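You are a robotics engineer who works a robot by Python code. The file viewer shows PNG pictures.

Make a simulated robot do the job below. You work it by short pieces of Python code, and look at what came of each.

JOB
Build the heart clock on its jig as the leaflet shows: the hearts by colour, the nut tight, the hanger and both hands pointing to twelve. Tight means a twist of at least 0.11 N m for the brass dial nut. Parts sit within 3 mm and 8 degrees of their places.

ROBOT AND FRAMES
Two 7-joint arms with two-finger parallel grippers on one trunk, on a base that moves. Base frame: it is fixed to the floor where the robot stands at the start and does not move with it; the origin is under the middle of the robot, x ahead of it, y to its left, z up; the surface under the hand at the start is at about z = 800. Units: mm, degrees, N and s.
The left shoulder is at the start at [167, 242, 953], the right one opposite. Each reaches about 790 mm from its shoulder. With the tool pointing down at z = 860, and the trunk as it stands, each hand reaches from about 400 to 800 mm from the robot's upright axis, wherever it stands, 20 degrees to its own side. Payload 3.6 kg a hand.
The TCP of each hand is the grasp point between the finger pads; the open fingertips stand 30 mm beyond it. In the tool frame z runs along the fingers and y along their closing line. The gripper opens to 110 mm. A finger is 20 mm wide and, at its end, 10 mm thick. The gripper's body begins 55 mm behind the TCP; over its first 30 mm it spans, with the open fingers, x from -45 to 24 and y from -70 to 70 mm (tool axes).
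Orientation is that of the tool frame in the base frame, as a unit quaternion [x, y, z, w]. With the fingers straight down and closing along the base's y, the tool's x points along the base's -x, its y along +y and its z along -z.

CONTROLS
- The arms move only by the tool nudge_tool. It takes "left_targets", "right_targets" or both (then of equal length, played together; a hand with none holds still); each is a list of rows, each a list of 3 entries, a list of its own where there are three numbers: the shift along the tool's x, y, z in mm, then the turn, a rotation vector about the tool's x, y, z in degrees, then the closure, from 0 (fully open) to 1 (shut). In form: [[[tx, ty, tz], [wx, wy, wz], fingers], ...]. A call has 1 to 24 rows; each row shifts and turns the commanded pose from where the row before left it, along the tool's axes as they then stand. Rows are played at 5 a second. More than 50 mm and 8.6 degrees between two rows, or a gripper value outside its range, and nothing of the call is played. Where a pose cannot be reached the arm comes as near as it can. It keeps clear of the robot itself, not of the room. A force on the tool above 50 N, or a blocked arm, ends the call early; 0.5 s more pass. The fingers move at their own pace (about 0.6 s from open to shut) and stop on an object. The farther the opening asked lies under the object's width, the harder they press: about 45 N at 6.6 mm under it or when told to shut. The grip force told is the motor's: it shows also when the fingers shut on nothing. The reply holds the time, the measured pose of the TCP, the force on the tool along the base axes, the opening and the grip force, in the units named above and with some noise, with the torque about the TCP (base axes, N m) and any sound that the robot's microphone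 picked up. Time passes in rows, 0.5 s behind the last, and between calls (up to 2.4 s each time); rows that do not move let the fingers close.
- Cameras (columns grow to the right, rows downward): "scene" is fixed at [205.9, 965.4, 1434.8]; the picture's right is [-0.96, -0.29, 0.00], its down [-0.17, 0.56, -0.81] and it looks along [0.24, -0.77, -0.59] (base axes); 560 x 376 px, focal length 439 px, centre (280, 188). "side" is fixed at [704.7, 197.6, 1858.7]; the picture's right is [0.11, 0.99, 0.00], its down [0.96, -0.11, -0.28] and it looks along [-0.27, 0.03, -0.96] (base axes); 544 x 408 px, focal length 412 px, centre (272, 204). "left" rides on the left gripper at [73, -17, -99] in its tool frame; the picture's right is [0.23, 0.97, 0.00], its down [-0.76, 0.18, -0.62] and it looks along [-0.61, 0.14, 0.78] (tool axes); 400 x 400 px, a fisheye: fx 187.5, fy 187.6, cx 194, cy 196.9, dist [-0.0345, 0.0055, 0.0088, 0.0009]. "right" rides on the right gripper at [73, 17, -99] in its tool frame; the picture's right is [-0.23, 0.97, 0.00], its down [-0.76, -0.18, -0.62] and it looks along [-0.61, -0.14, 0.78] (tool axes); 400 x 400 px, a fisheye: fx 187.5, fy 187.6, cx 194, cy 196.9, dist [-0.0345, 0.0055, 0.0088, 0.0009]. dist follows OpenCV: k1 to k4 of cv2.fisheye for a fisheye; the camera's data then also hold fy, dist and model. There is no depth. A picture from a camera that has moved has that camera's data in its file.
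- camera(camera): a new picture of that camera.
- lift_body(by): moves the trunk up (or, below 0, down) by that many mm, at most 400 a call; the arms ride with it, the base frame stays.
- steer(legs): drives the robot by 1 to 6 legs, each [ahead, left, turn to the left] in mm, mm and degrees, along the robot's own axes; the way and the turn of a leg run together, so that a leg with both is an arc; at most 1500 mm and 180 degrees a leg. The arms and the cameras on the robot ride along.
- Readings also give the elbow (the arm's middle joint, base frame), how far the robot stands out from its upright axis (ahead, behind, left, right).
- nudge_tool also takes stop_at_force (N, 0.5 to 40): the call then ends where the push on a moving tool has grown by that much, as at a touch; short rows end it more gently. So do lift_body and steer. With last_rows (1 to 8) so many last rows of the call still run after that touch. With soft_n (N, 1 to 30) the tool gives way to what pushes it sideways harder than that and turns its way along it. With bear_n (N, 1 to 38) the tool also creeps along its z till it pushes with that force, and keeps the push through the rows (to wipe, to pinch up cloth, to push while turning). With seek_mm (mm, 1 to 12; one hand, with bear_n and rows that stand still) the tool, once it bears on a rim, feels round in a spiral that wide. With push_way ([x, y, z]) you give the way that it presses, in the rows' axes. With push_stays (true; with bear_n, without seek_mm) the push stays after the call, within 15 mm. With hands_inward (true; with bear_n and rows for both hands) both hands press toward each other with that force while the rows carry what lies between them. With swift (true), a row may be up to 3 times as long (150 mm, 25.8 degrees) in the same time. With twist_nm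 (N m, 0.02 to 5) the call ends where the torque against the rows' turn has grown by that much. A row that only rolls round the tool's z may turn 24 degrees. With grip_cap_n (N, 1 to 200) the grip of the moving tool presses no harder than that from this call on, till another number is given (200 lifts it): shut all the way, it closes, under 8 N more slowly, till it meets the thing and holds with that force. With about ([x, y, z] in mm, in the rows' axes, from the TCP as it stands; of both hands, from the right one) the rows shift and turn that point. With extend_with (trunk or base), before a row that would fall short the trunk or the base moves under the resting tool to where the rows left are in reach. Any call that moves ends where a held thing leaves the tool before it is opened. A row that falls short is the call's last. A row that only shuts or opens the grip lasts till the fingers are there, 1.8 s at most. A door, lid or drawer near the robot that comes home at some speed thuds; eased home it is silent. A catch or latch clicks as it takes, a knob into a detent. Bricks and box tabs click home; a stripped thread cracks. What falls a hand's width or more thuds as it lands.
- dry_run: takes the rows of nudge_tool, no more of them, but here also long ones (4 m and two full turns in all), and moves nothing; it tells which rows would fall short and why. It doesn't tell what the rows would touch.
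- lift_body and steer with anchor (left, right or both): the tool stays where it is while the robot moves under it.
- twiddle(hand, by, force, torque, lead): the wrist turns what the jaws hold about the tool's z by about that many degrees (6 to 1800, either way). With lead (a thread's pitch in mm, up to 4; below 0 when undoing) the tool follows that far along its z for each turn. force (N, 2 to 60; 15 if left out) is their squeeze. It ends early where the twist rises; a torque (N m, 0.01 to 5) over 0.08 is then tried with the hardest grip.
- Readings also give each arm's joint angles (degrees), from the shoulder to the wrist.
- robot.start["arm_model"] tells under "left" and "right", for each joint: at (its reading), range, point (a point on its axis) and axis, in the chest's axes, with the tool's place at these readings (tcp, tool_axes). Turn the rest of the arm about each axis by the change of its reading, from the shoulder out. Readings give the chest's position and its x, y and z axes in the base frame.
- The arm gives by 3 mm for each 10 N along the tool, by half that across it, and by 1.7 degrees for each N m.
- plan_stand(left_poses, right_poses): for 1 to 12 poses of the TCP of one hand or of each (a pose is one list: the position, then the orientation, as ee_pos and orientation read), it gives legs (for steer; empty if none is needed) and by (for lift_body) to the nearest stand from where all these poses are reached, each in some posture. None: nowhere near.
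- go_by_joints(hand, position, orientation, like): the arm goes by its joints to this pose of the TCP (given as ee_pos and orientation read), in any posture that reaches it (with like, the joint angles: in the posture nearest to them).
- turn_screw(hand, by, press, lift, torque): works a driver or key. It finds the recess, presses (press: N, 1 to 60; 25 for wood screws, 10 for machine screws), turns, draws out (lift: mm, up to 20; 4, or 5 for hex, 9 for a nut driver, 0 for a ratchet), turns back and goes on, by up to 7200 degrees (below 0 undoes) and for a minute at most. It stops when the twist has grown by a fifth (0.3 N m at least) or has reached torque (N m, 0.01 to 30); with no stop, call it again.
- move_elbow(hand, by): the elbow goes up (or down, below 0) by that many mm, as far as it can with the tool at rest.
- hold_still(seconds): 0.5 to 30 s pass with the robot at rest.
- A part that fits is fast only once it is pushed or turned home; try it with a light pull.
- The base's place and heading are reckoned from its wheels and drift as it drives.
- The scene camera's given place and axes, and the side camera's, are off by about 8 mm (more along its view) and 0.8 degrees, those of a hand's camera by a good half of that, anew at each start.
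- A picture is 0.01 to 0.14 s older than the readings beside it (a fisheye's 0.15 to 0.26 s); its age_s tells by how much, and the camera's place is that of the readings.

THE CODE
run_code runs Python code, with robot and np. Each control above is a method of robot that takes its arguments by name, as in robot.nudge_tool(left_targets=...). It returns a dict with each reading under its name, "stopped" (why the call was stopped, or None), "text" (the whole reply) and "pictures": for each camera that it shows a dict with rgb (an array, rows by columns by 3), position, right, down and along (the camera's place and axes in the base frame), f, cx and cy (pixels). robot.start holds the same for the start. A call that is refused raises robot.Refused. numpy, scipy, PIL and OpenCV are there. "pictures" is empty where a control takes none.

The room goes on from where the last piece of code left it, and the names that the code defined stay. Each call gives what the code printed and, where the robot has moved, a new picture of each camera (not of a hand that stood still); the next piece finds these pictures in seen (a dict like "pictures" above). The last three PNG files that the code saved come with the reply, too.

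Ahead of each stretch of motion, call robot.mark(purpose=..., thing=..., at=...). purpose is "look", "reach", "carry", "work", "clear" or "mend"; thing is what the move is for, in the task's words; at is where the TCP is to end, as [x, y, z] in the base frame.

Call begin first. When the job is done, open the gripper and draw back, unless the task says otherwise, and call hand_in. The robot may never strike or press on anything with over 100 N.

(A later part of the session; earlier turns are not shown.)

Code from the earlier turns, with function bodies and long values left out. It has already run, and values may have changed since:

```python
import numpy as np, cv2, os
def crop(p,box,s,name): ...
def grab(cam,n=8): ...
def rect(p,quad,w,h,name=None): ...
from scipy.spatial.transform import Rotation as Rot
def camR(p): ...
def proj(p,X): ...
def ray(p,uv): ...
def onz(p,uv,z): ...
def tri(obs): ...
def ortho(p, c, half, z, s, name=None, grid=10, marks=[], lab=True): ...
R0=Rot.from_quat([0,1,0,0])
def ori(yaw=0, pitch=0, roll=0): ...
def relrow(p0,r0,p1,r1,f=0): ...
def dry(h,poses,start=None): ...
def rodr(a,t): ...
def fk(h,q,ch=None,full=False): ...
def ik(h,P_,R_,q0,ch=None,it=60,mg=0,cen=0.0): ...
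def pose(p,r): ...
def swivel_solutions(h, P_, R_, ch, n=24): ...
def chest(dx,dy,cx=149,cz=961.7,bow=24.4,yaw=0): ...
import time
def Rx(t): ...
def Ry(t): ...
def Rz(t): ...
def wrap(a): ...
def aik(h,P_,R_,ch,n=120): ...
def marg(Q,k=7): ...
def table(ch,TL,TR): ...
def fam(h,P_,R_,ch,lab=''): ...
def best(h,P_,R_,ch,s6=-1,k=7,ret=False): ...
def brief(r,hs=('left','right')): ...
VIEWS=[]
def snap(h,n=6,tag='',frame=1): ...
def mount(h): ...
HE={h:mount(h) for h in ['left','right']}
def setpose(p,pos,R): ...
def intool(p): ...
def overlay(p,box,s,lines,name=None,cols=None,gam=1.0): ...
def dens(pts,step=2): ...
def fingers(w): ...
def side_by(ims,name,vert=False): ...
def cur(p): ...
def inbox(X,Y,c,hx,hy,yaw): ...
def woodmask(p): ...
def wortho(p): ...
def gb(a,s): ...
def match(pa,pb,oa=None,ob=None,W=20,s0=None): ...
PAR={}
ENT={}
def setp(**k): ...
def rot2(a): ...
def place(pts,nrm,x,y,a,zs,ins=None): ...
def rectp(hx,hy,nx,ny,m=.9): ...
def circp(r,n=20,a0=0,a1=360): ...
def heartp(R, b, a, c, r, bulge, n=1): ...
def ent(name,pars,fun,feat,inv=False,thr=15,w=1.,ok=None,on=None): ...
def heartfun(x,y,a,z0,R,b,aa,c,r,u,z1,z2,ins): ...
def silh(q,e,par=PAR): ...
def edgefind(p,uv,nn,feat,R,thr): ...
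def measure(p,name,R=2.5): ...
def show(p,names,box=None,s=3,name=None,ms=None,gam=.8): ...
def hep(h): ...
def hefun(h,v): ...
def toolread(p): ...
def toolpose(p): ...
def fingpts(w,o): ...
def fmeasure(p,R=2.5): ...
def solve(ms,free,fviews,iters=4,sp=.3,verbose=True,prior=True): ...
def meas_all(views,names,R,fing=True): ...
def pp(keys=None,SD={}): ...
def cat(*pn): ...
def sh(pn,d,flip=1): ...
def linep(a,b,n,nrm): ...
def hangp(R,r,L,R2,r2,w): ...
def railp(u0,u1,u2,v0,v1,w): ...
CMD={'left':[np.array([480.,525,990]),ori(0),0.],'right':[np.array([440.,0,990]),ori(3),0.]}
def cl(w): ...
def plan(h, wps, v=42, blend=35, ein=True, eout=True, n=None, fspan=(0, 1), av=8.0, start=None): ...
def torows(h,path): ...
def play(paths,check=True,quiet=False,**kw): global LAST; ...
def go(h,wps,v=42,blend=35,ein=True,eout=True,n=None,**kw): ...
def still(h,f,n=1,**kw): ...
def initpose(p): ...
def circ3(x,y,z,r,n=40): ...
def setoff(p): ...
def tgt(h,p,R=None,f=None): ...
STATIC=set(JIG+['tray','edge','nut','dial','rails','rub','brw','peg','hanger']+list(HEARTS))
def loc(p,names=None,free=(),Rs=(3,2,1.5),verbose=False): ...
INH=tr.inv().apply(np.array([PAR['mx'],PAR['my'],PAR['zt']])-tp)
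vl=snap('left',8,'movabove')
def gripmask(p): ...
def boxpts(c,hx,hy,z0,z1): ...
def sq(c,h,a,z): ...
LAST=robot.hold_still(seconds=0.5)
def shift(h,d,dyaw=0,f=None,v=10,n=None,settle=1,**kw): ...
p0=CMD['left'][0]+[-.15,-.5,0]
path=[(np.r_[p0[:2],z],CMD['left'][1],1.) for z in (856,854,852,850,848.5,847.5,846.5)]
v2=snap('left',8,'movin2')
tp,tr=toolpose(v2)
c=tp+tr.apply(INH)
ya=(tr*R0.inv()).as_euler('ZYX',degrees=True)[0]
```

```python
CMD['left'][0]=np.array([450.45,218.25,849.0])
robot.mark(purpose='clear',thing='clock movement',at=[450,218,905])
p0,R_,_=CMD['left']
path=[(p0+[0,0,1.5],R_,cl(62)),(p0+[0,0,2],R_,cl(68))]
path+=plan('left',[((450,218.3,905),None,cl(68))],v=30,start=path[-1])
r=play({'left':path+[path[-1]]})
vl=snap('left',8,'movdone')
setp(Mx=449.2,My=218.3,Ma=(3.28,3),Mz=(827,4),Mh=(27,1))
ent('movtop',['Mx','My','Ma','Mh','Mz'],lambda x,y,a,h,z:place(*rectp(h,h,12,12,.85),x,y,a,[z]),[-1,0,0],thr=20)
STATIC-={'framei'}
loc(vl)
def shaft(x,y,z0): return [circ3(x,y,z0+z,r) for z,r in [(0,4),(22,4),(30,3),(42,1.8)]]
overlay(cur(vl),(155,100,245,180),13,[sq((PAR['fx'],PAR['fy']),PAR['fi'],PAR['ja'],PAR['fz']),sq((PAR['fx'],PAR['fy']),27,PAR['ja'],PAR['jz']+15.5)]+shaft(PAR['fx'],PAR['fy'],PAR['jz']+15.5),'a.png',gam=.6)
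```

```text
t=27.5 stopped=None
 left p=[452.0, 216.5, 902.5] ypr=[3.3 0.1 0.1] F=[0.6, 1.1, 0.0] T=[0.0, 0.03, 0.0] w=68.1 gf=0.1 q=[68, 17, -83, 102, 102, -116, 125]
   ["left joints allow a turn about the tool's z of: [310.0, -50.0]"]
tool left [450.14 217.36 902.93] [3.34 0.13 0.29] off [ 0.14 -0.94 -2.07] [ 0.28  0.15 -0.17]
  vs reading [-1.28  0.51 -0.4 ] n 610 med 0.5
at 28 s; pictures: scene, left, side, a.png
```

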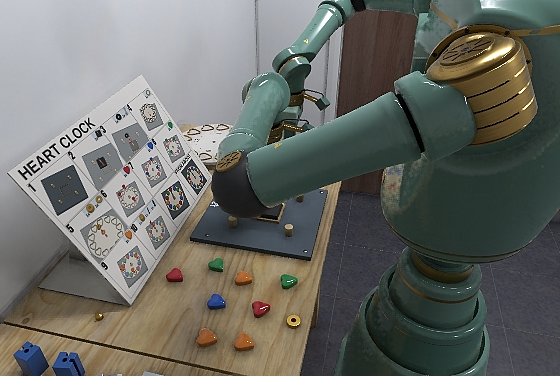

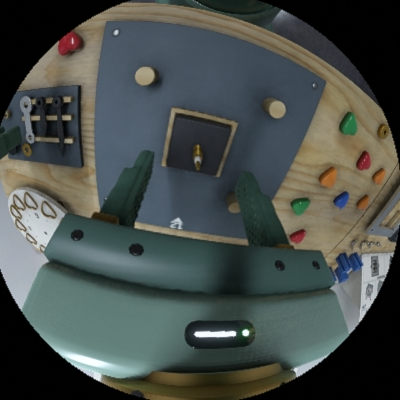

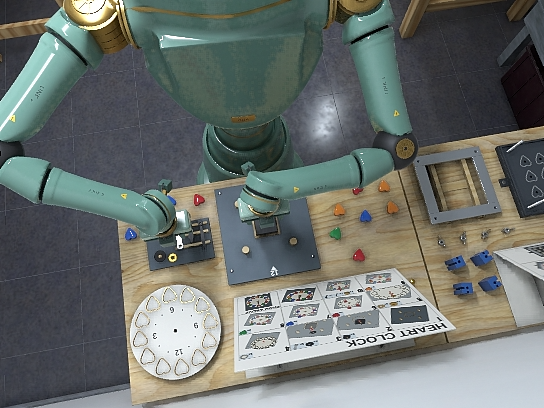

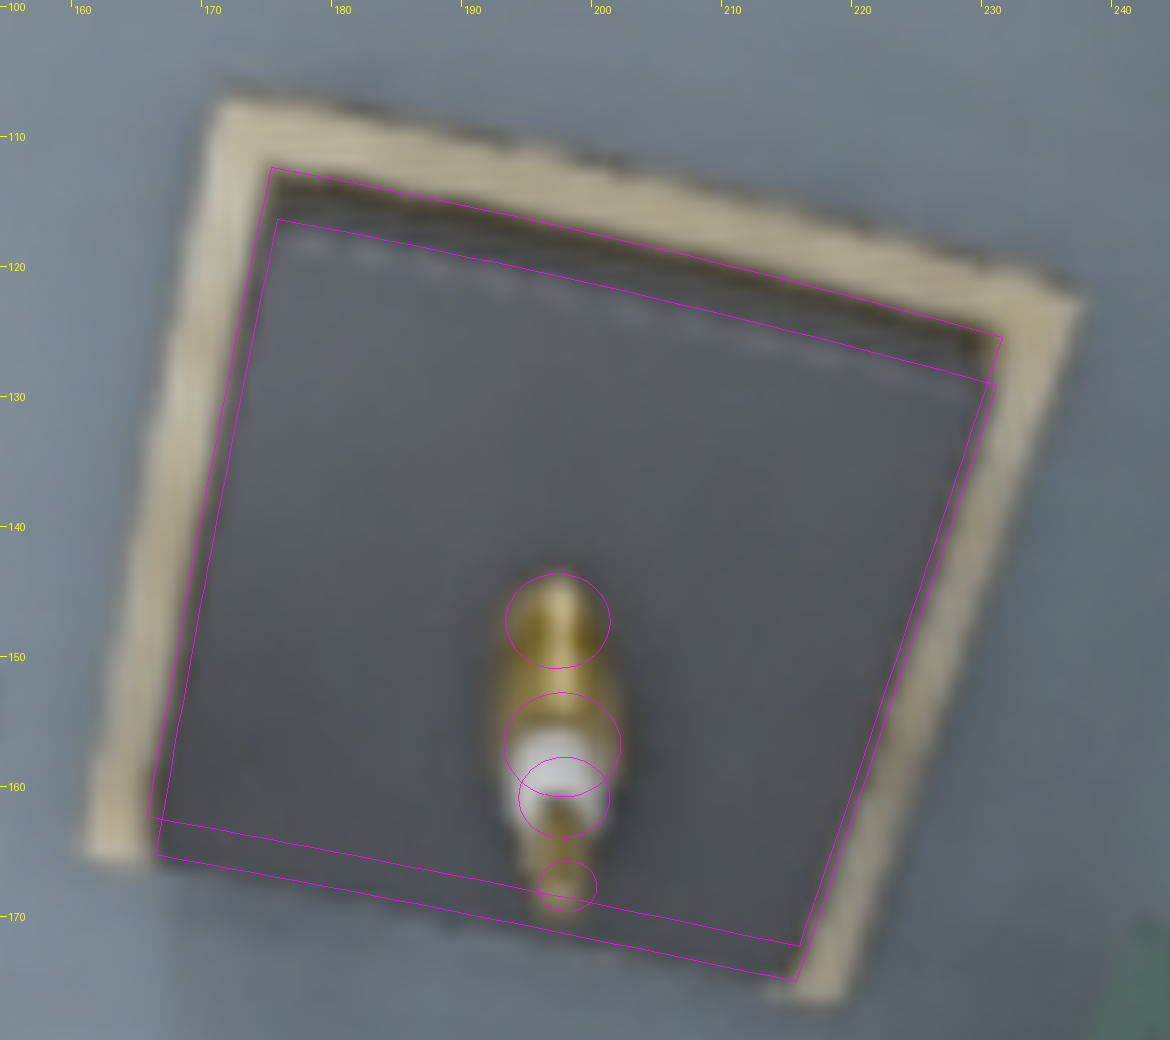

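```python
def play(paths,check=True,quiet=False,**kw):
    global LAST
    n=max(len(v) for v in paths.values()); paths={h:v+[v[-1]]*(n-len(v)) for h,v in paths.items()}
    for a in range(0,n,24):
        args={h+'_targets':torows(h,v[a:a+24]) for h,v in paths.items()}
        if check:
            d=robot.dry_run(**args)
            if 'would fall short: row' in d['text']: print('DRY:',d['text']); raise RuntimeError('short')
        r=robot.nudge_tool(**args,**kw); LAST=r
        for h,v in paths.items():
            old=CMD[h]; CMD[h]=list(v[min(a+24,n)-1]); e=np.array(r[h+'_ee_pos'],float)
            if r['stopped']:
                pts=[old]+v[a:a+24]; bst=None
                for A,B in zip(pts[:-1],pts[1:]):
                    u=B[0]-A[0]; t=np.clip((e-A[0])@u/(u@u+1e-9),0,1); P_=A[0]+t*u; dd=np.linalg.norm(P_-e)
                    if bst is None or dd<bst[0]: bst=(dd,P_,A[1]*Rot.from_rotvec((A[1].inv()*B[1]).as_rotvec()*t),B[2])
                CMD[h]=list(bst[1:])
            elif 'bear_n' in kw:
                z=CMD[h][1].apply([0,0,1]); CMD[h][0]=CMD[h][0]+z*((e-CMD[h][0])@z-.3*(np.array(r[h+'_force'])@z))
        if r['stopped']: break
    if not quiet:
        brief(r,list(paths)); ex=[l for l in r['text'].split('\n') if not l.startswith(('left_','right_','time_s','trunk','robot x','stands','chest','left joints','right joints','stopped in'))]
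        if ex: print('  ',ex)
    return r
def down(h,P_,zs,R_=None,f=None): return [(np.r_[P_[:2],z],R_ or CMD[h][1],CMD[h][2] if f is None else f) for z in zs]
CMD['left'][0]+=[0,-.5,-1.5]
STATIC-={'frameo'}
robot.mark(purpose='reach',thing='hanger',at=[460,-9.1,852])
g=np.array([PAR['Hx'],PAR['Hy']])+rot2(PAR['Ha'])@[25,0]; print(g)
pl=plan('left',[((450,230,935),),((345,486,935),ori(-20),cl(40))],blend=25)
pr_=plan('right',[((g[0]+.2,g[1],852),ori(PAR['Ha']),cl(21))],v=12)
r=play({'left':pl,'right':pr_})
vr=snap('right',8,'hangnear'); vl=snap('left',8,'nutwait')
loc(vr); loc(vl)
S3={c:grab(c,4) for c in ['scene','side']}
for c,i in [('scene',6),('side',7)]: S3[c].update(pose=VIEWS[i]['pose'],cam=c,id=-1)
Ls=[sq((PAR['fx'],PAR['fy']),PAR['fo'],PAR['ja'],PAR['fz']),sq((PAR['fx'],PAR['fy']),27.5,PAR['ja'],PAR['jz']+15.5)]+shaft(PAR['fx'],PAR['fy'],PAR['jz']+15.5)
side_by([overlay(cur(S3['scene']),(245,180,292,227),18,Ls,gam=.7),show(vr,['hanger','rails'],(160,110,250,204),9,ms=vr['ms'])],'a.png')
```

```text
[460.04819306  -9.13534618]
t=29.9 stopped=None
 left p=[347.7, 486.7, 936.3] ypr=[-19.9  -0.4  -0.1] F=[0.6, -0.1, 0.0] T=[0.0, 0.01, -0.01] w=39.6 gf=0.1 q=[54, 76, -70, 141, 98, -101, 76]
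 right p=[461.0, -9.4, 853.5] ypr=[ 4.8 -0.   0.1] F=[0.0, -0.1, 0.7] T=[0.03, -0.03, 0.02] w=21.7 gf=0.1 q=[88, 44, -115, 110, -129, 75, -133]
tool right [460.45  -9.55 853.09] [ 4.77 -0.05  0.03] off [ 0.2  -0.41  1.09] [ 0.03 -0.04  0.09]
  vs reading [-0.37 -0.15 -0.93] n 336 med 0.48
tool left [347.07 486.35 936.05] [-19.87  -0.36  -0.07] off [2.07 0.35 1.05] [-0.18 -0.31  0.13]
  vs reading [-0.19 -0.39 -0.84] n 243 med 0.47
at 30 s; pictures: scene, right, left, side, a.png
```

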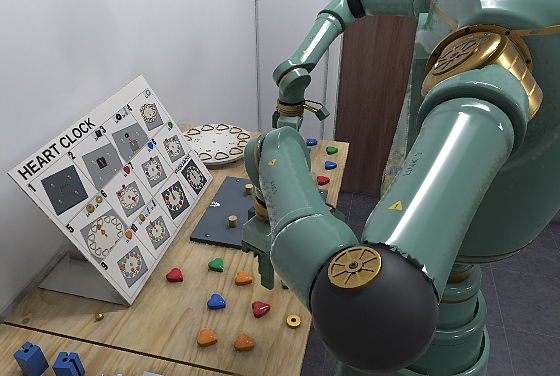

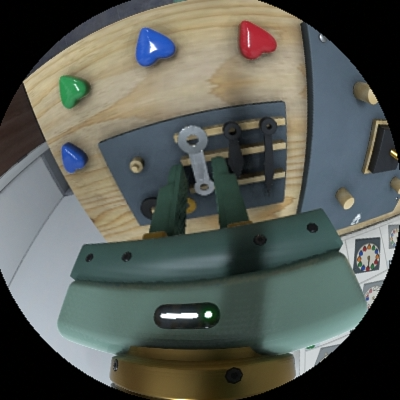

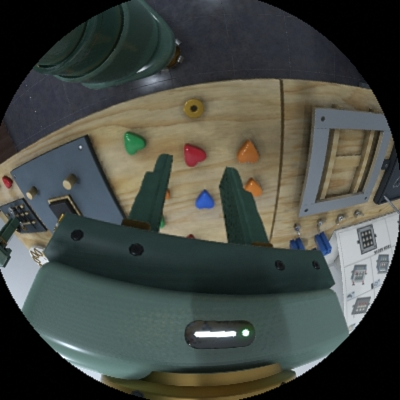

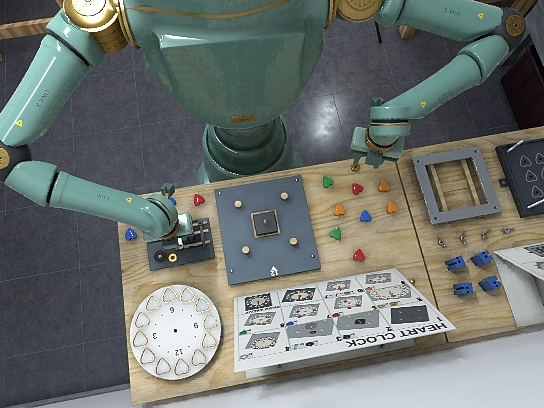

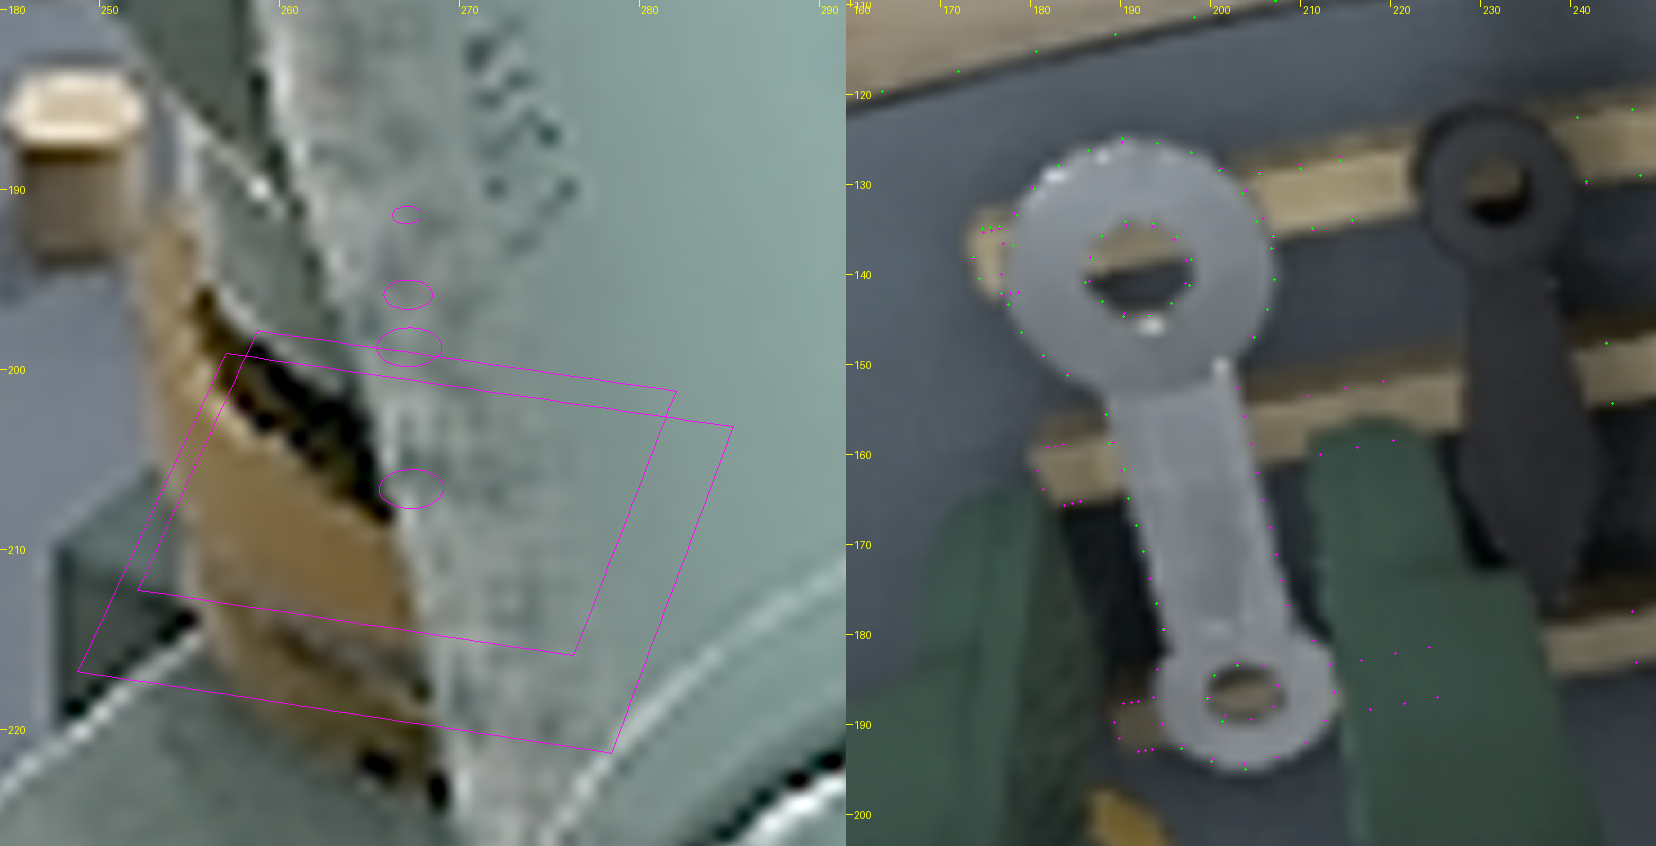

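```python
robot.mark(purpose='reach',thing='hanger',at=[460,-9.1,845.5])
p0=CMD['right'][0]+[0,.1,0]
r=play({'right':down('right',p0,[849.5,847.5,846.3,845.3,844.3,843.3,842.5])},stop_at_force=2)
print(CMD['right'][0])
vr=snap('right',8,'hangtouch'); loc(vr)
```

```text
t=31.6 stopped=stopped in row 6 (right hand): the force on the tool changed by as much as was asked; the commanded pose now lies on the row's line, as far along as the tool got
 right p=[459.6, -7.2, 845.8] ypr=[ 4.8 -0.   0.1] F=[0.5, -0.8, 0.4] T=[0.0, 0.03, 0.0] w=21.7 gf=0.0 q=[87, 43, -115, 110, -130, 74, -133]
[460.24819306  -9.03534618 845.8       ]
tool right [460.06  -8.68 845.95] [ 4.82 -0.03  0.03] off [-0.19  0.36  0.15] [ 0.04 -0.03  0.15]
  vs reading [ 0.5  -0.79 -0.05] n 315 med 0.52
at 32 s; pictures: scene, right, side
```

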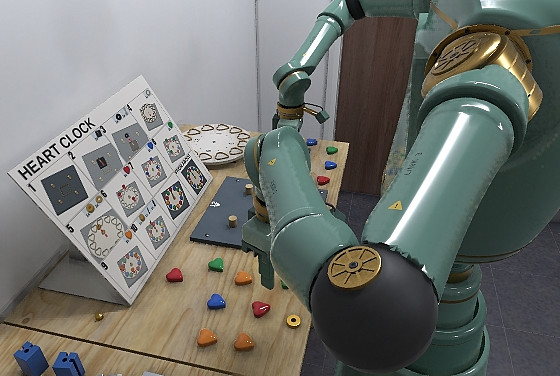

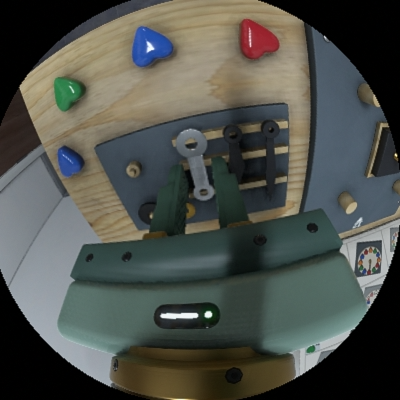

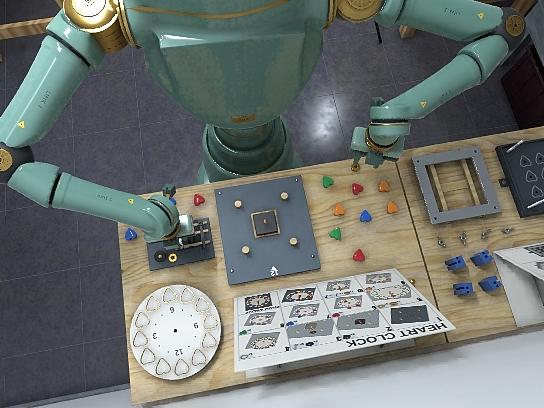

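```python
r=play({'right':[(CMD['right'][0]+[0,0,-.4],CMD['right'][1],cl(18)),(CMD['right'][0]+[0,0,-.4],CMD['right'][1],1.),(CMD['right'][0]+[0,0,-.4],CMD['right'][1],1.)]},check=False,grip_cap_n=14)
vg=snap('right',8,'hanggrip'); loc(vg,free=['Hx','Hy','Ha'])
show(vg,['hanger'],(160,110,250,204),9,'a.png',ms=vg['ms'])
```

```text
t=33.1 stopped=None
 right p=[459.5, -7.5, 846.0] ypr=[4.7 0.1 0. ] F=[0.2, -0.1, 1.0] T=[0.02, 0.0, 0.0] w=11.1 gf=18.6 q=[87, 43, -115, 109, -130, 74, -133]
tool right [460.37  -8.93 846.42] [ 4.74  0.07 -0.06] off [0.12 0.11 1.02] [-0.06  0.07  0.06]
  vs reading [0.46 0.   0.57] n 318 med 0.56
Hx=435.38±0.14, Hy=-11.02±0.14, Ha=4.50±5.00
at 33 s; pictures: scene, right, side, a.png
```

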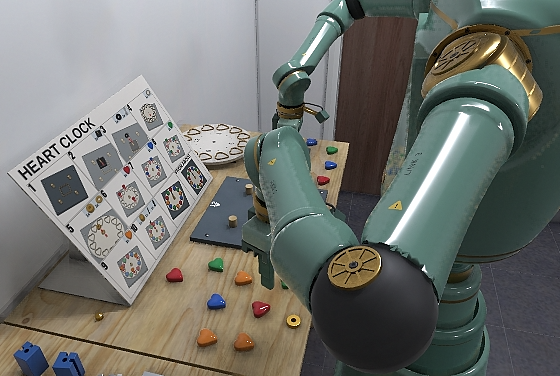

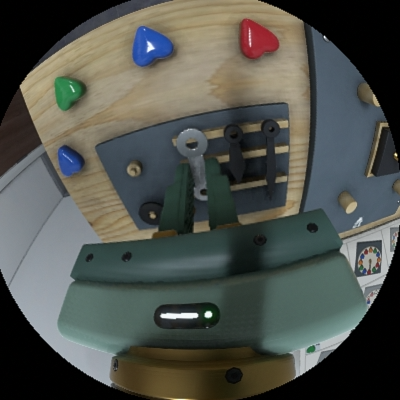

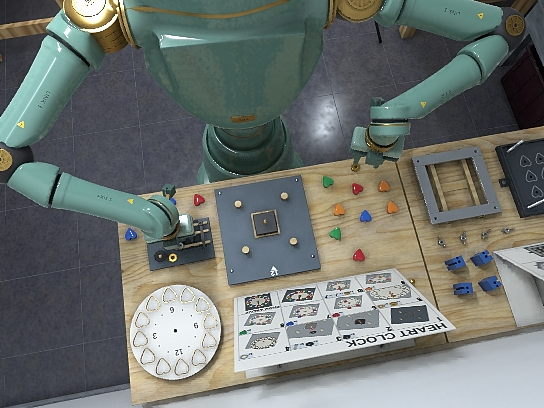

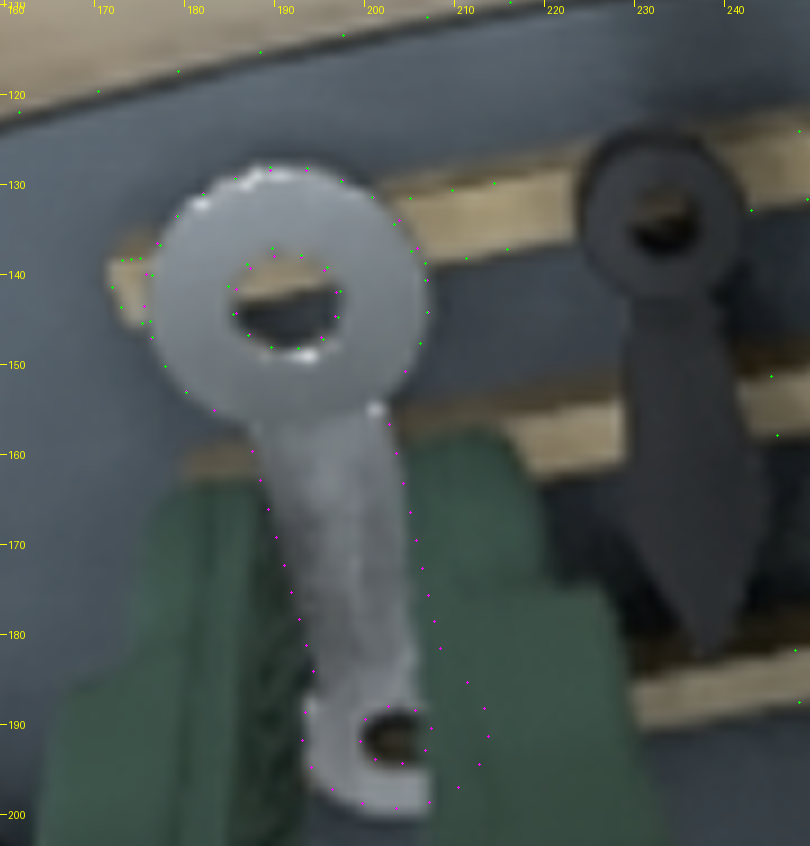

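```python
STATIC-={'hanger'}
robot.mark(purpose='carry',thing='hanger',at=[474,175,908])
p0=CMD['right'][0]
r=play({'right':(lambda p:p+[p[-1]])(plan('right',[((p0[0],p0[1],908),),((474,170,908),ori(3.28))],blend=35))})
vr=snap('right',8,'hangway')
vr['occ']=[np.array([[x,y,30] for x in (38,-31) for y in (-12,12)])]
loc(vr)
overlay(cur(vr),(160,90,300,200),9,Ls,'a.png',gam=.7)
```

```text
t=35.2 stopped=None
 right p=[473.6, 170.9, 906.9] ypr=[ 3.2 -0.1  0.2] F=[0.0, -0.5, 0.7] T=[-0.01, 0.03, -0.01] w=11.1 gf=18.8 q=[91, 15, -108, 98, -123, 86, -122]
tool right [472.48 171.16 908.19] [3.2  0.   0.15] off [-1.52  1.16  0.19] [ 0.15  0.01 -0.08]
  vs reading [-0.94  0.73  0.63] n 570 med 0.55
at 35 s; pictures: scene, right, side, a.png
```

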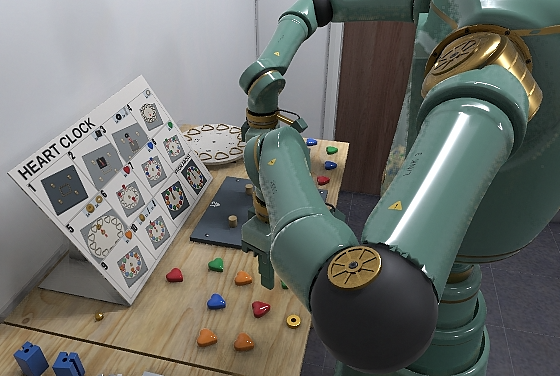

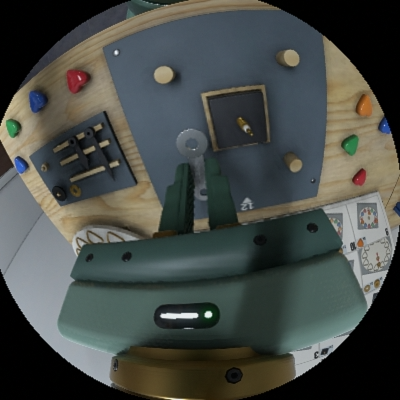

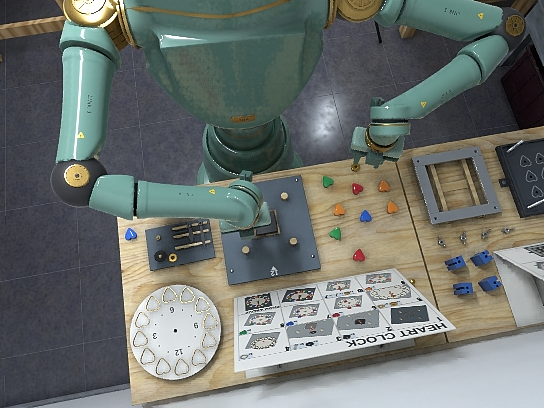

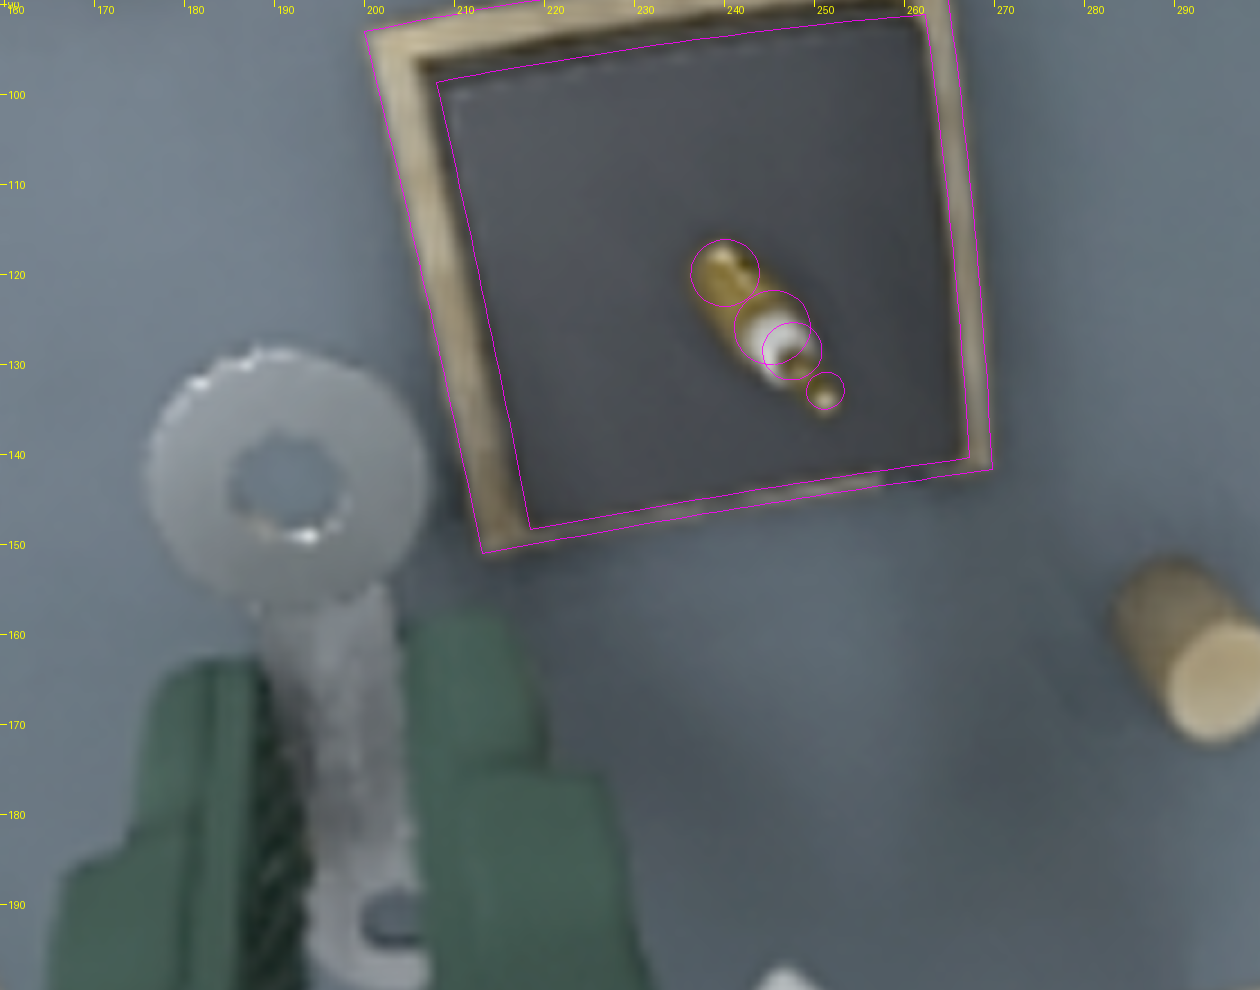

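```python
setp(sx=(449.2,5),sy=(218,5),sz=(826.8,3),sr=(4,.5),sr2=(3,.5),sr3=(1.8,.5),sh=(43,3),stx=(0,.004),sty=(0,.004))
def shaftent(p,secs=((2,19,0),(24,28,1),(33,40,2)),base=True,tip=True,bg=None):
    C=cur(p)['position']; u=np.array([PAR['sx'],PAR['sy']])-C[:2]; D=np.linalg.norm(u); u/=D; nme='shaft%d'%p['id']
    def fun(x,y,z0,r0,r1,r2,hh,tx,ty):
        P_=[];N=[]
        for a,b,k in secs:
            r=(r0,r1,r2)[k]
            for s in (1,-1):
                n=rot2(s*(90+np.degrees(np.arcsin(min(.9,(4,3,1.8)[k]/D)))))@u
                for z in np.linspace(a,b,max(2,int((b-a)/2.5))): P_.append([*(n*r),z]);N.append(n)
        if base:
            for t in np.linspace(-60,60,7): n=rot2(t)@-u; P_.append([*(n*r0),0]);N.append(n)
        if tip:
            for t in (-30,0,30): n=rot2(t)@u; P_.append([*(n*r2),hh]);N.append(n)
        P_=np.array(P_); P_[:,0]+=x+tx*P_[:,2];P_[:,1]+=y+ty*P_[:,2];P_[:,2]+=z0
        return P_[None],np.array(N)
    ent(nme,['sx','sy','sz','sr','sr2','sr3','sh','stx','sty'],fun,[.6,.4,0] if bg is None else bg,thr=18); return nme
byt={v['tag']:v for v in VIEWS}
for t in ('movdone','hangway'): byt[t]['ents']=list(byt[t]['ents'])+[shaftent(byt[t])]
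byt['hanggrip']['ents']=[e for e in byt['hanggrip']['ents'] if e!='hanger']
def gba(views=None,Rs=(1.8,),it=2,free=None):
    views=views or [v for v in VIEWS if 'ents' in v and 'pose' in v and not v.get('off')]
    for R in Rs:
        ms=[]
        for v in views: v['ms']=meas_all([v],v['ents'],R,v.get('fing',True)); ms+=v['ms']
        used={k for m in ms if m['e']!='fing' for k in ENT[m['e']]['pars']}|set(hep('left')+hep('right')+['fy0','f0x','f0y','f0a'])
        SD=solve(ms,[k for k in PAR if k in used and (free is None or k in free)],views,it)
    return SD
for t in ('movabove','movabove2','movnear','movin'): byt[t]['off']=True
t0=time.time(); SD=gba(Rs=(2,1.6)); print(time.time()-t0)
KEY=['zt','jx','jy','ja','jhx','jhy','jz','fx','fy','fz','pa','pz','mh','mz','tz','rz','Hz','fy0']+hep('left')+hep('right')
pp(KEY+['sx','sy','sz','sr','sr2','sr3','sh','stx','sty'],SD)
for p in VIEWS:
    if p['cam'] in HE and 'pose' in p and not p.get('off'): a,b=toolpose(p); print(p['id'],p['tag'],p['cam'],a.round(2),(a-p['tr'][0]).round(2),(b*p['tr'][1].inv()).as_rotvec(degrees=True).round(2))
side_by([show(vr,[vr['ents'][-1]],(225,105,265,145),18,ms=vr['ms']),show(byt['movdone'],[byt['movdone']['ents'][-1]],(178,135,218,175),18,ms=byt['movdone']['ms'])],'a.png')
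```

```text
cost 1370 n 11625 medres 0.11
cost 1401 n 11702 medres 0.11
28.445825576782227
zt=799.82±0.32, jx=460.03±0.21, jy=219.59±0.12, ja=3.22±0.04, jhx=130.10±0.10, jhy=120.10±0.09, jz=810.15±0.33, fx=449.93±0.19, fy=218.81±0.12, fz=816.61±0.33, pa=62.00±0.05, pz=831.52±0.32, mh=27.68±0.11, mz=14.99±0.99, tz=805.53±0.38, rz=814.52±0.33, Hz=816.56±0.36, fy0=0.73±0.09, lt0=-1.56±0.18, lt1=-0.85±0.09, lt2=3.27±0.29, lr0_=0.41±0.02, lr1_=0.21±0.04, lr2_=0.20±0.03, rt0=1.79±0.19, rt1=-1.89±0.12, rt2=-2.64±0.29, rr0_=0.40±0.03, rr1_=0.47±0.04, rr2_=0.12±0.03, sx=450.46±0.58, sy=218.22±0.33, sz=825.70±1.61, sr=3.29±0.16, sr2=2.82±0.17, sr3=1.83±0.25, sh=41.24±1.00, stx=-0.00±0.00, sty=0.00±0.00
0 S0 left [ 335.44  479.61 1117.37] [-0.25 -1.09  0.03] [-0.05  0.   -0.05]
1 S0 right [ 409.87   27.62 1126.09] [-0.88 -0.65  0.3 ] [ 0.04 -0.01 -0.09]
2 S1 left [ 391.89  675.45 1387.88] [0.14 0.45 0.03] [ 0.03 -0.03  0.03]
3 S1 right [ 442.99  223.91 1412.58] [0.15 0.71 0.06] [ 0.14 -0.02  0.09]
4 hov left [480.96 524.53 990.13] [ 0.29 -0.54  0.7 ] [-0.05 -0.02 -0.13]
5 hov right [4.4008e+02 2.1000e-01 9.8997e+02] [ 0.4  -0.24 -0.35] [ 0.03 -0.05  0.03]
8 movhover left [534.96 524.91 872.33] [0.45 0.23 0.52] [-0.04 -0.02  0.04]
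9 hanghover right [461.46  -8.74 879.86] [-0.15  0.05 -0.39] [-0.06  0.02 -0.05]
10 movgrip left [536.97 525.35 838.82] [-0.55 -0.83  0.  ] [-0.07 -0.01  0.05]
13 movabove3 left [450.94 217.93 864.46] [ 0.09  0.07 -0.43] [ 0.02 -0.01  0.03]
15 movnear2 left [450.97 219.68 857.  ] [ 0.5  -0.06 -0.02] [-0.    0.03 -0.07]
17 movin2 left [451.05 218.24 850.99] [-0.68 -0.6   0.06] [ 0.07  0.02 -0.03]
18 movdone left [450.43 217.52 903.21] [-0.99  0.68 -0.12] [ 0.05  0.04 -0.01]
19 hangnear right [460.56  -9.47 853.11] [-0.26 -0.08 -0.91] [-0.05  0.    0.01]
20 nutwait left [347.41 486.66 936.22] [ 0.15 -0.08 -0.66] [0.01 0.01 0.07]
21 hangtouch right [460.16  -8.6  845.98] [ 0.61 -0.72 -0.02] [-0.07 -0.01 -0.03]
22 hanggrip right [460.47  -8.85 846.45] [0.55 0.08 0.59] [-0.01 -0.01 -0.  ]
23 hangway right [472.73 171.34 908.13] [-0.68  0.91  0.57] [-0.01  0.04 -0.02]
at 35 s; pictures: a.png
```

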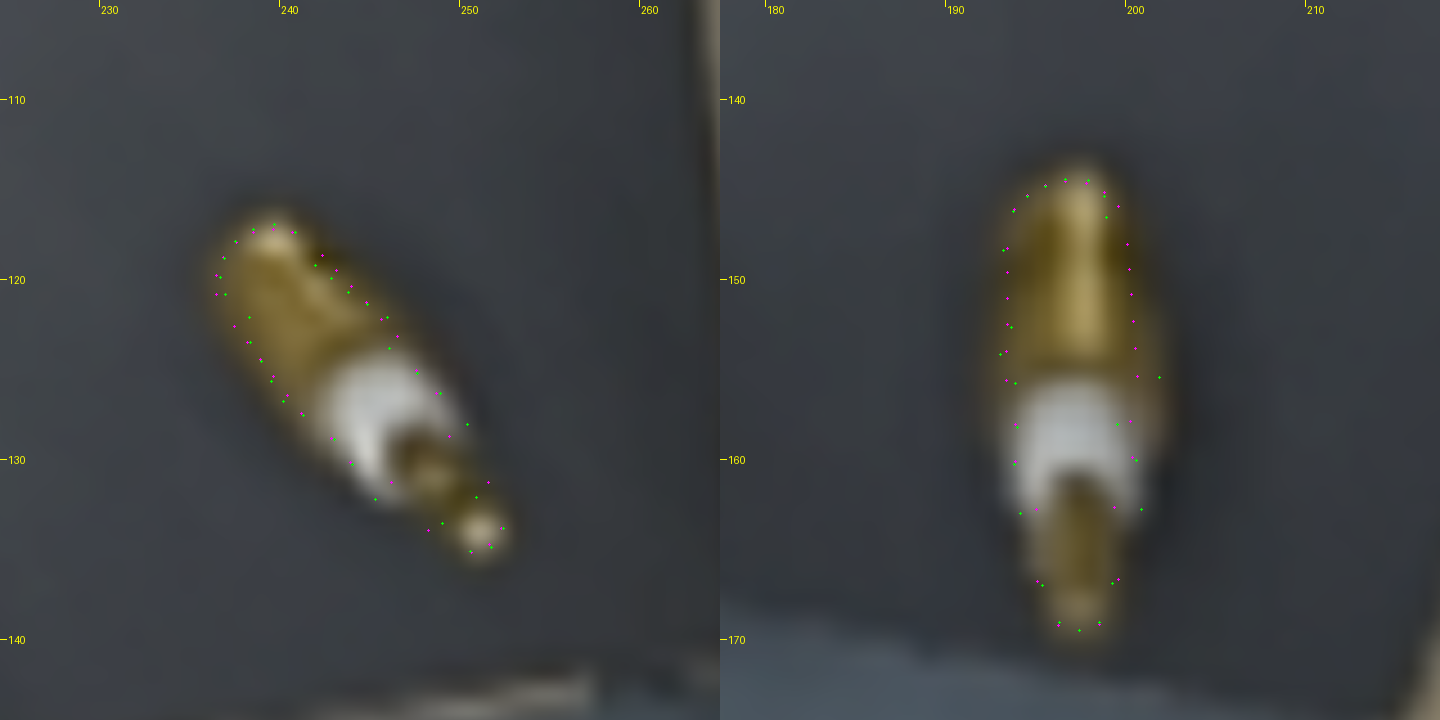

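```python
def shaftents(p):
    a=shaftent(p,secs=((2,19,0),(34,39,2)),bg=[.7,.3,-1]); ENT[a+'b']=ENT[a]; b=shaftent(p,secs=((24,28,1),),base=False,tip=False,bg=[.2,.3,.5]); return [a+'b',b]
vv=[byt['movdone'],byt['hangway']]
for v in vv: v['ents']=v['ents'][:-1]+shaftents(v)
SH=['sx','sy','sz','sr','sr2','sr3','sh','stx','sty']
setp(sz=(826.1,1))
for R in (1.8,1.3):
    ms=sum([meas_all([v],v['ents'][-2:],R,False) for v in vv],[]); SD=solve(ms,SH,[],3)
pp(SH,SD)
side_by([show(v,v['ents'][-2:],b,18,ms=ms) for v,b in zip(vv,[(178,135,218,175),(225,105,265,145)])],'a.png')
# held part, fitted in the tool frame (z flipped to be 'up')
FL=np.diag([-1.,1,-1])
def upview(p):
    q=dict(p); q['pose']=(FL@HE[p['cam']][0],FL@HE[p['cam']][1]); q['gm']=np.zeros((400,400),np.uint8); q['id']=-5; return q
def fitheld(p,name,free,Rs=(3,2,1.5),mask=None):
    q=upview(p)
    if mask is not None: q['gm']=mask
    for R in Rs:
        m=[x for x in [measure(q,n,R) for n in ([name] if isinstance(name,str) else name)] if x]; SD=solve(m,free,[],3,verbose=False)
    pp(free,SD); return q,m
setp(Gx=-25,Gy=0,Gz=(-29.7,.5),GR=(11.9,.3),Gr=(4.35,.5))
ent('heldring',['Gx','Gy','Gz','GR','Gr'],lambda x,y,z,R,r:place(*cat(circp(R,24,50,310),sh(circp(r,14),0,-1)),x,y,0,[z]),[.6,.4,0],thr=15)
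q,m=fitheld(vr,'heldring',['Gx','Gy','GR','Gr']); show(q,['heldring'],(170,120,215,165),16,'b.png',ms=m)
tp,tr=toolpose(byt['hanggrip']); print(PAR['Hz']-tp[2])
```

```text
cost 10 n 60 medres 0.16
cost 11 n 60 medres 0.16
sx=450.70±0.33, sy=218.39±0.19, sz=826.25±0.82, sr=3.73±0.13, sr2=2.83±0.17, sr3=1.61±0.15, sh=41.05±0.79, stx=-0.00±0.00, sty=-0.00±0.00
Gx=-24.67±0.12, Gy=0.14±0.10, GR=11.78±0.09, Gr=4.55±0.13
-29.889581418845978
at 35 s; pictures: a.png, b.png
```

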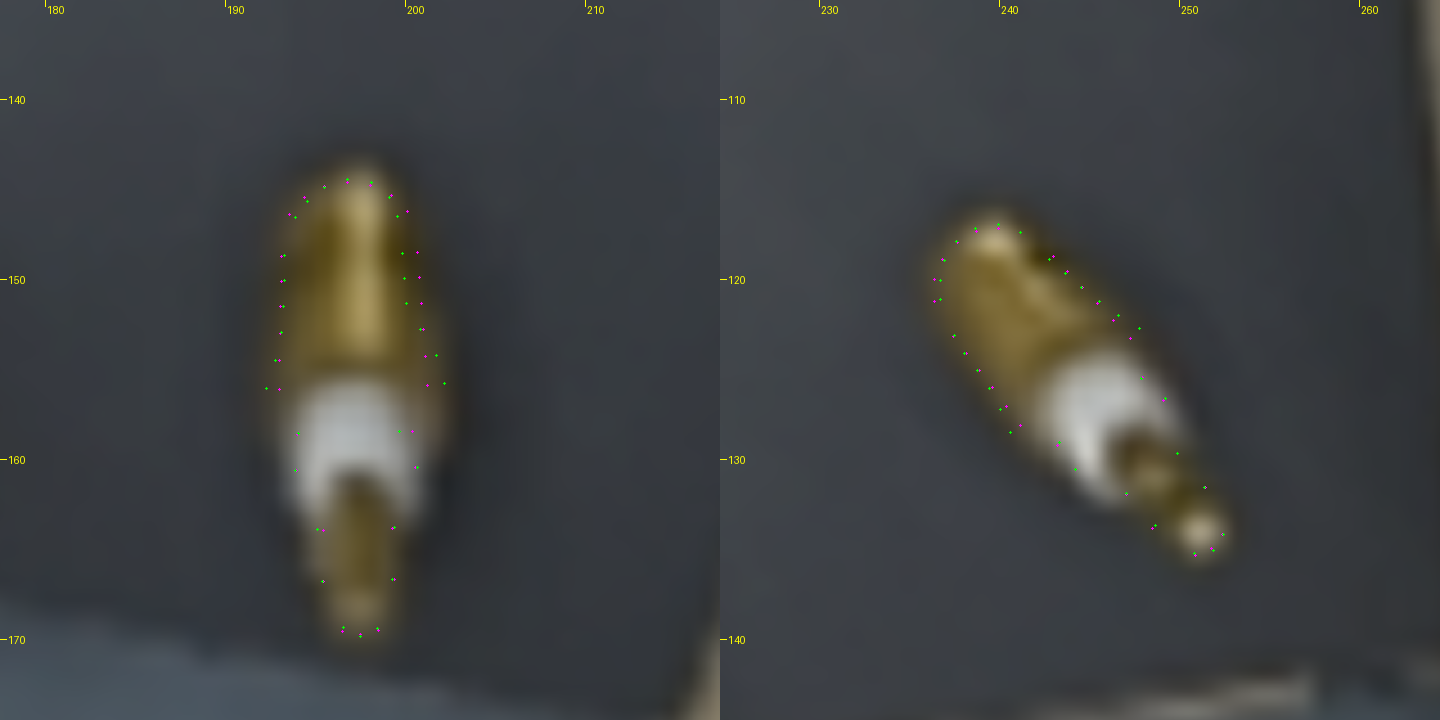

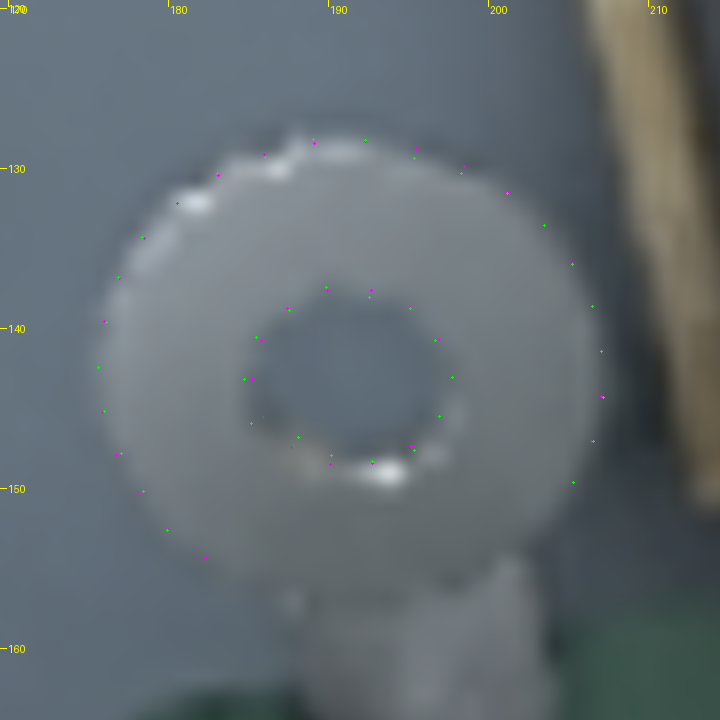

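```python
SX=np.array([450.6,218.35]); JA=3.22
def held(p,c):
    tp,tr=toolpose(p); return tp+tr.apply(FL@np.array(c,float))
HC=np.array([PAR['Gx'],PAR['Gy'],-30.5]); T=SX-rot2(JA)@HC[:2]; print(T)
robot.mark(purpose='carry',thing='hanger',at=[T[0],T[1],857.5])
pth=plan('right',[((T[0],T[1],907),ori(JA)),((T[0],T[1],891),)],v=18,blend=6)
r=play({'right':pth+[pth[-1]]},stop_at_force=None) if False else play({'right':pth+[pth[-1]]})
v=snap('right',8,'hangpin'); v['occ']=vr['occ']; loc(v); c=held(v,HC); print('hole',c,'err',c[:2]-SX)
Ls=[circ3(*SX,PAR['sz']+z,r) for z,r in [(0,3.9),(22,3.9),(30,2.8),(41,1.6)]]
overlay(cur(v),(170,115,215,165),16,Ls+[circ3(*c,4.55)],'a.png',gam=.7)
```

```text
[475.23996309 219.59196479]
t=36.9 stopped=None
 right p=[475.2, 220.6, 892.4] ypr=[ 3.2 -0.1  0.2] F=[0.6, 0.5, 1.2] T=[0.03, 0.0, -0.02] w=11.1 gf=18.8 q=[88, 6, -108, 89, -123, 85, -122]
tool right [475.13 220.12 891.66] [ 3.22 -0.03  0.17] off [-0.11  0.53  0.66] [ 0.17 -0.02  0.  ]
  vs reading [ 0.46 -0.06 -0.06] n 487 med 0.4
hole [450.4994673  218.96563619 861.14176219] err [-0.1005327   0.61563619]
at 37 s; pictures: scene, right, side, a.png
```

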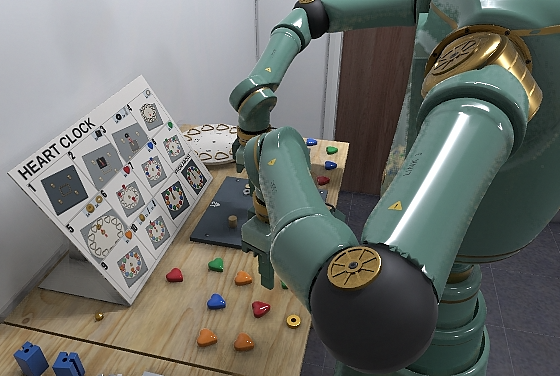

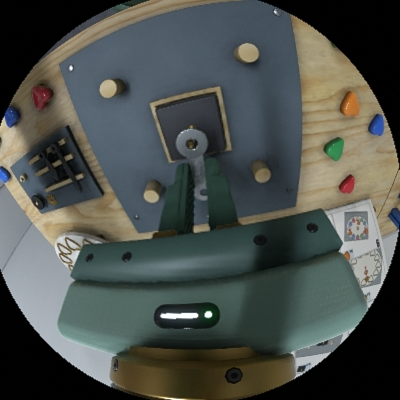

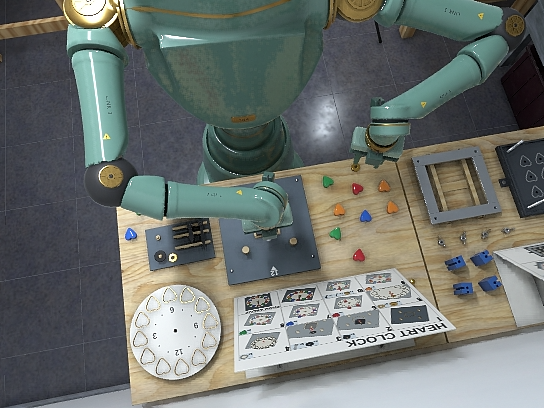

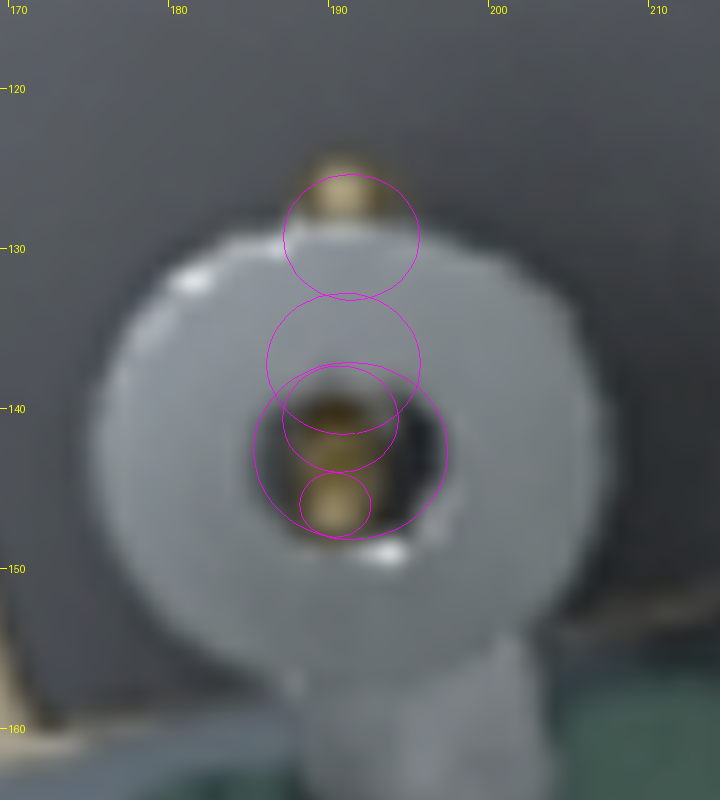

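```python
def look(h,tag,c,occ=None,n=8,Ls_=None,box=(170,115,215,165),s=16,name='a.png',rr=None,tg=None,gam=.7):
    v=snap(h,n,tag); v['occ']=occ or []; loc(v); w=held(v,c); tg=SX if tg is None else tg; print('held',w.round(2),'err',(w[:2]-tg).round(2))
    if name: overlay(cur(v),box,s,(Ls if Ls_ is None else Ls_)+[circ3(*w,q) for q in (rr or [])],name,gam=gam)
    return v,w
OCC=vr['occ']
r=shift('right',[0,-.45,-10],v=5)
v,w=look('right','hangbush',HC,OCC,rr=[4.55])
```

```text
t=37.9 stopped=None
 right p=[476.0, 220.3, 880.5] ypr=[ 3.2 -0.1  0.2] F=[-0.8, 0.3, -0.3] T=[0.0, 0.03, -0.02] w=11.1 gf=19.6 q=[86, 6, -107, 88, -124, 85, -122]
tool right [475.4  219.49 882.  ] [ 3.24 -0.05  0.21] off [0.16 0.35 1.  ] [ 0.21 -0.04  0.02]
  vs reading [-0.29 -0.14  0.83] n 471 med 0.38
held [450.78 218.35 851.48] err [0.18 0.  ]
at 38 s; pictures: scene, right, side, a.png
```

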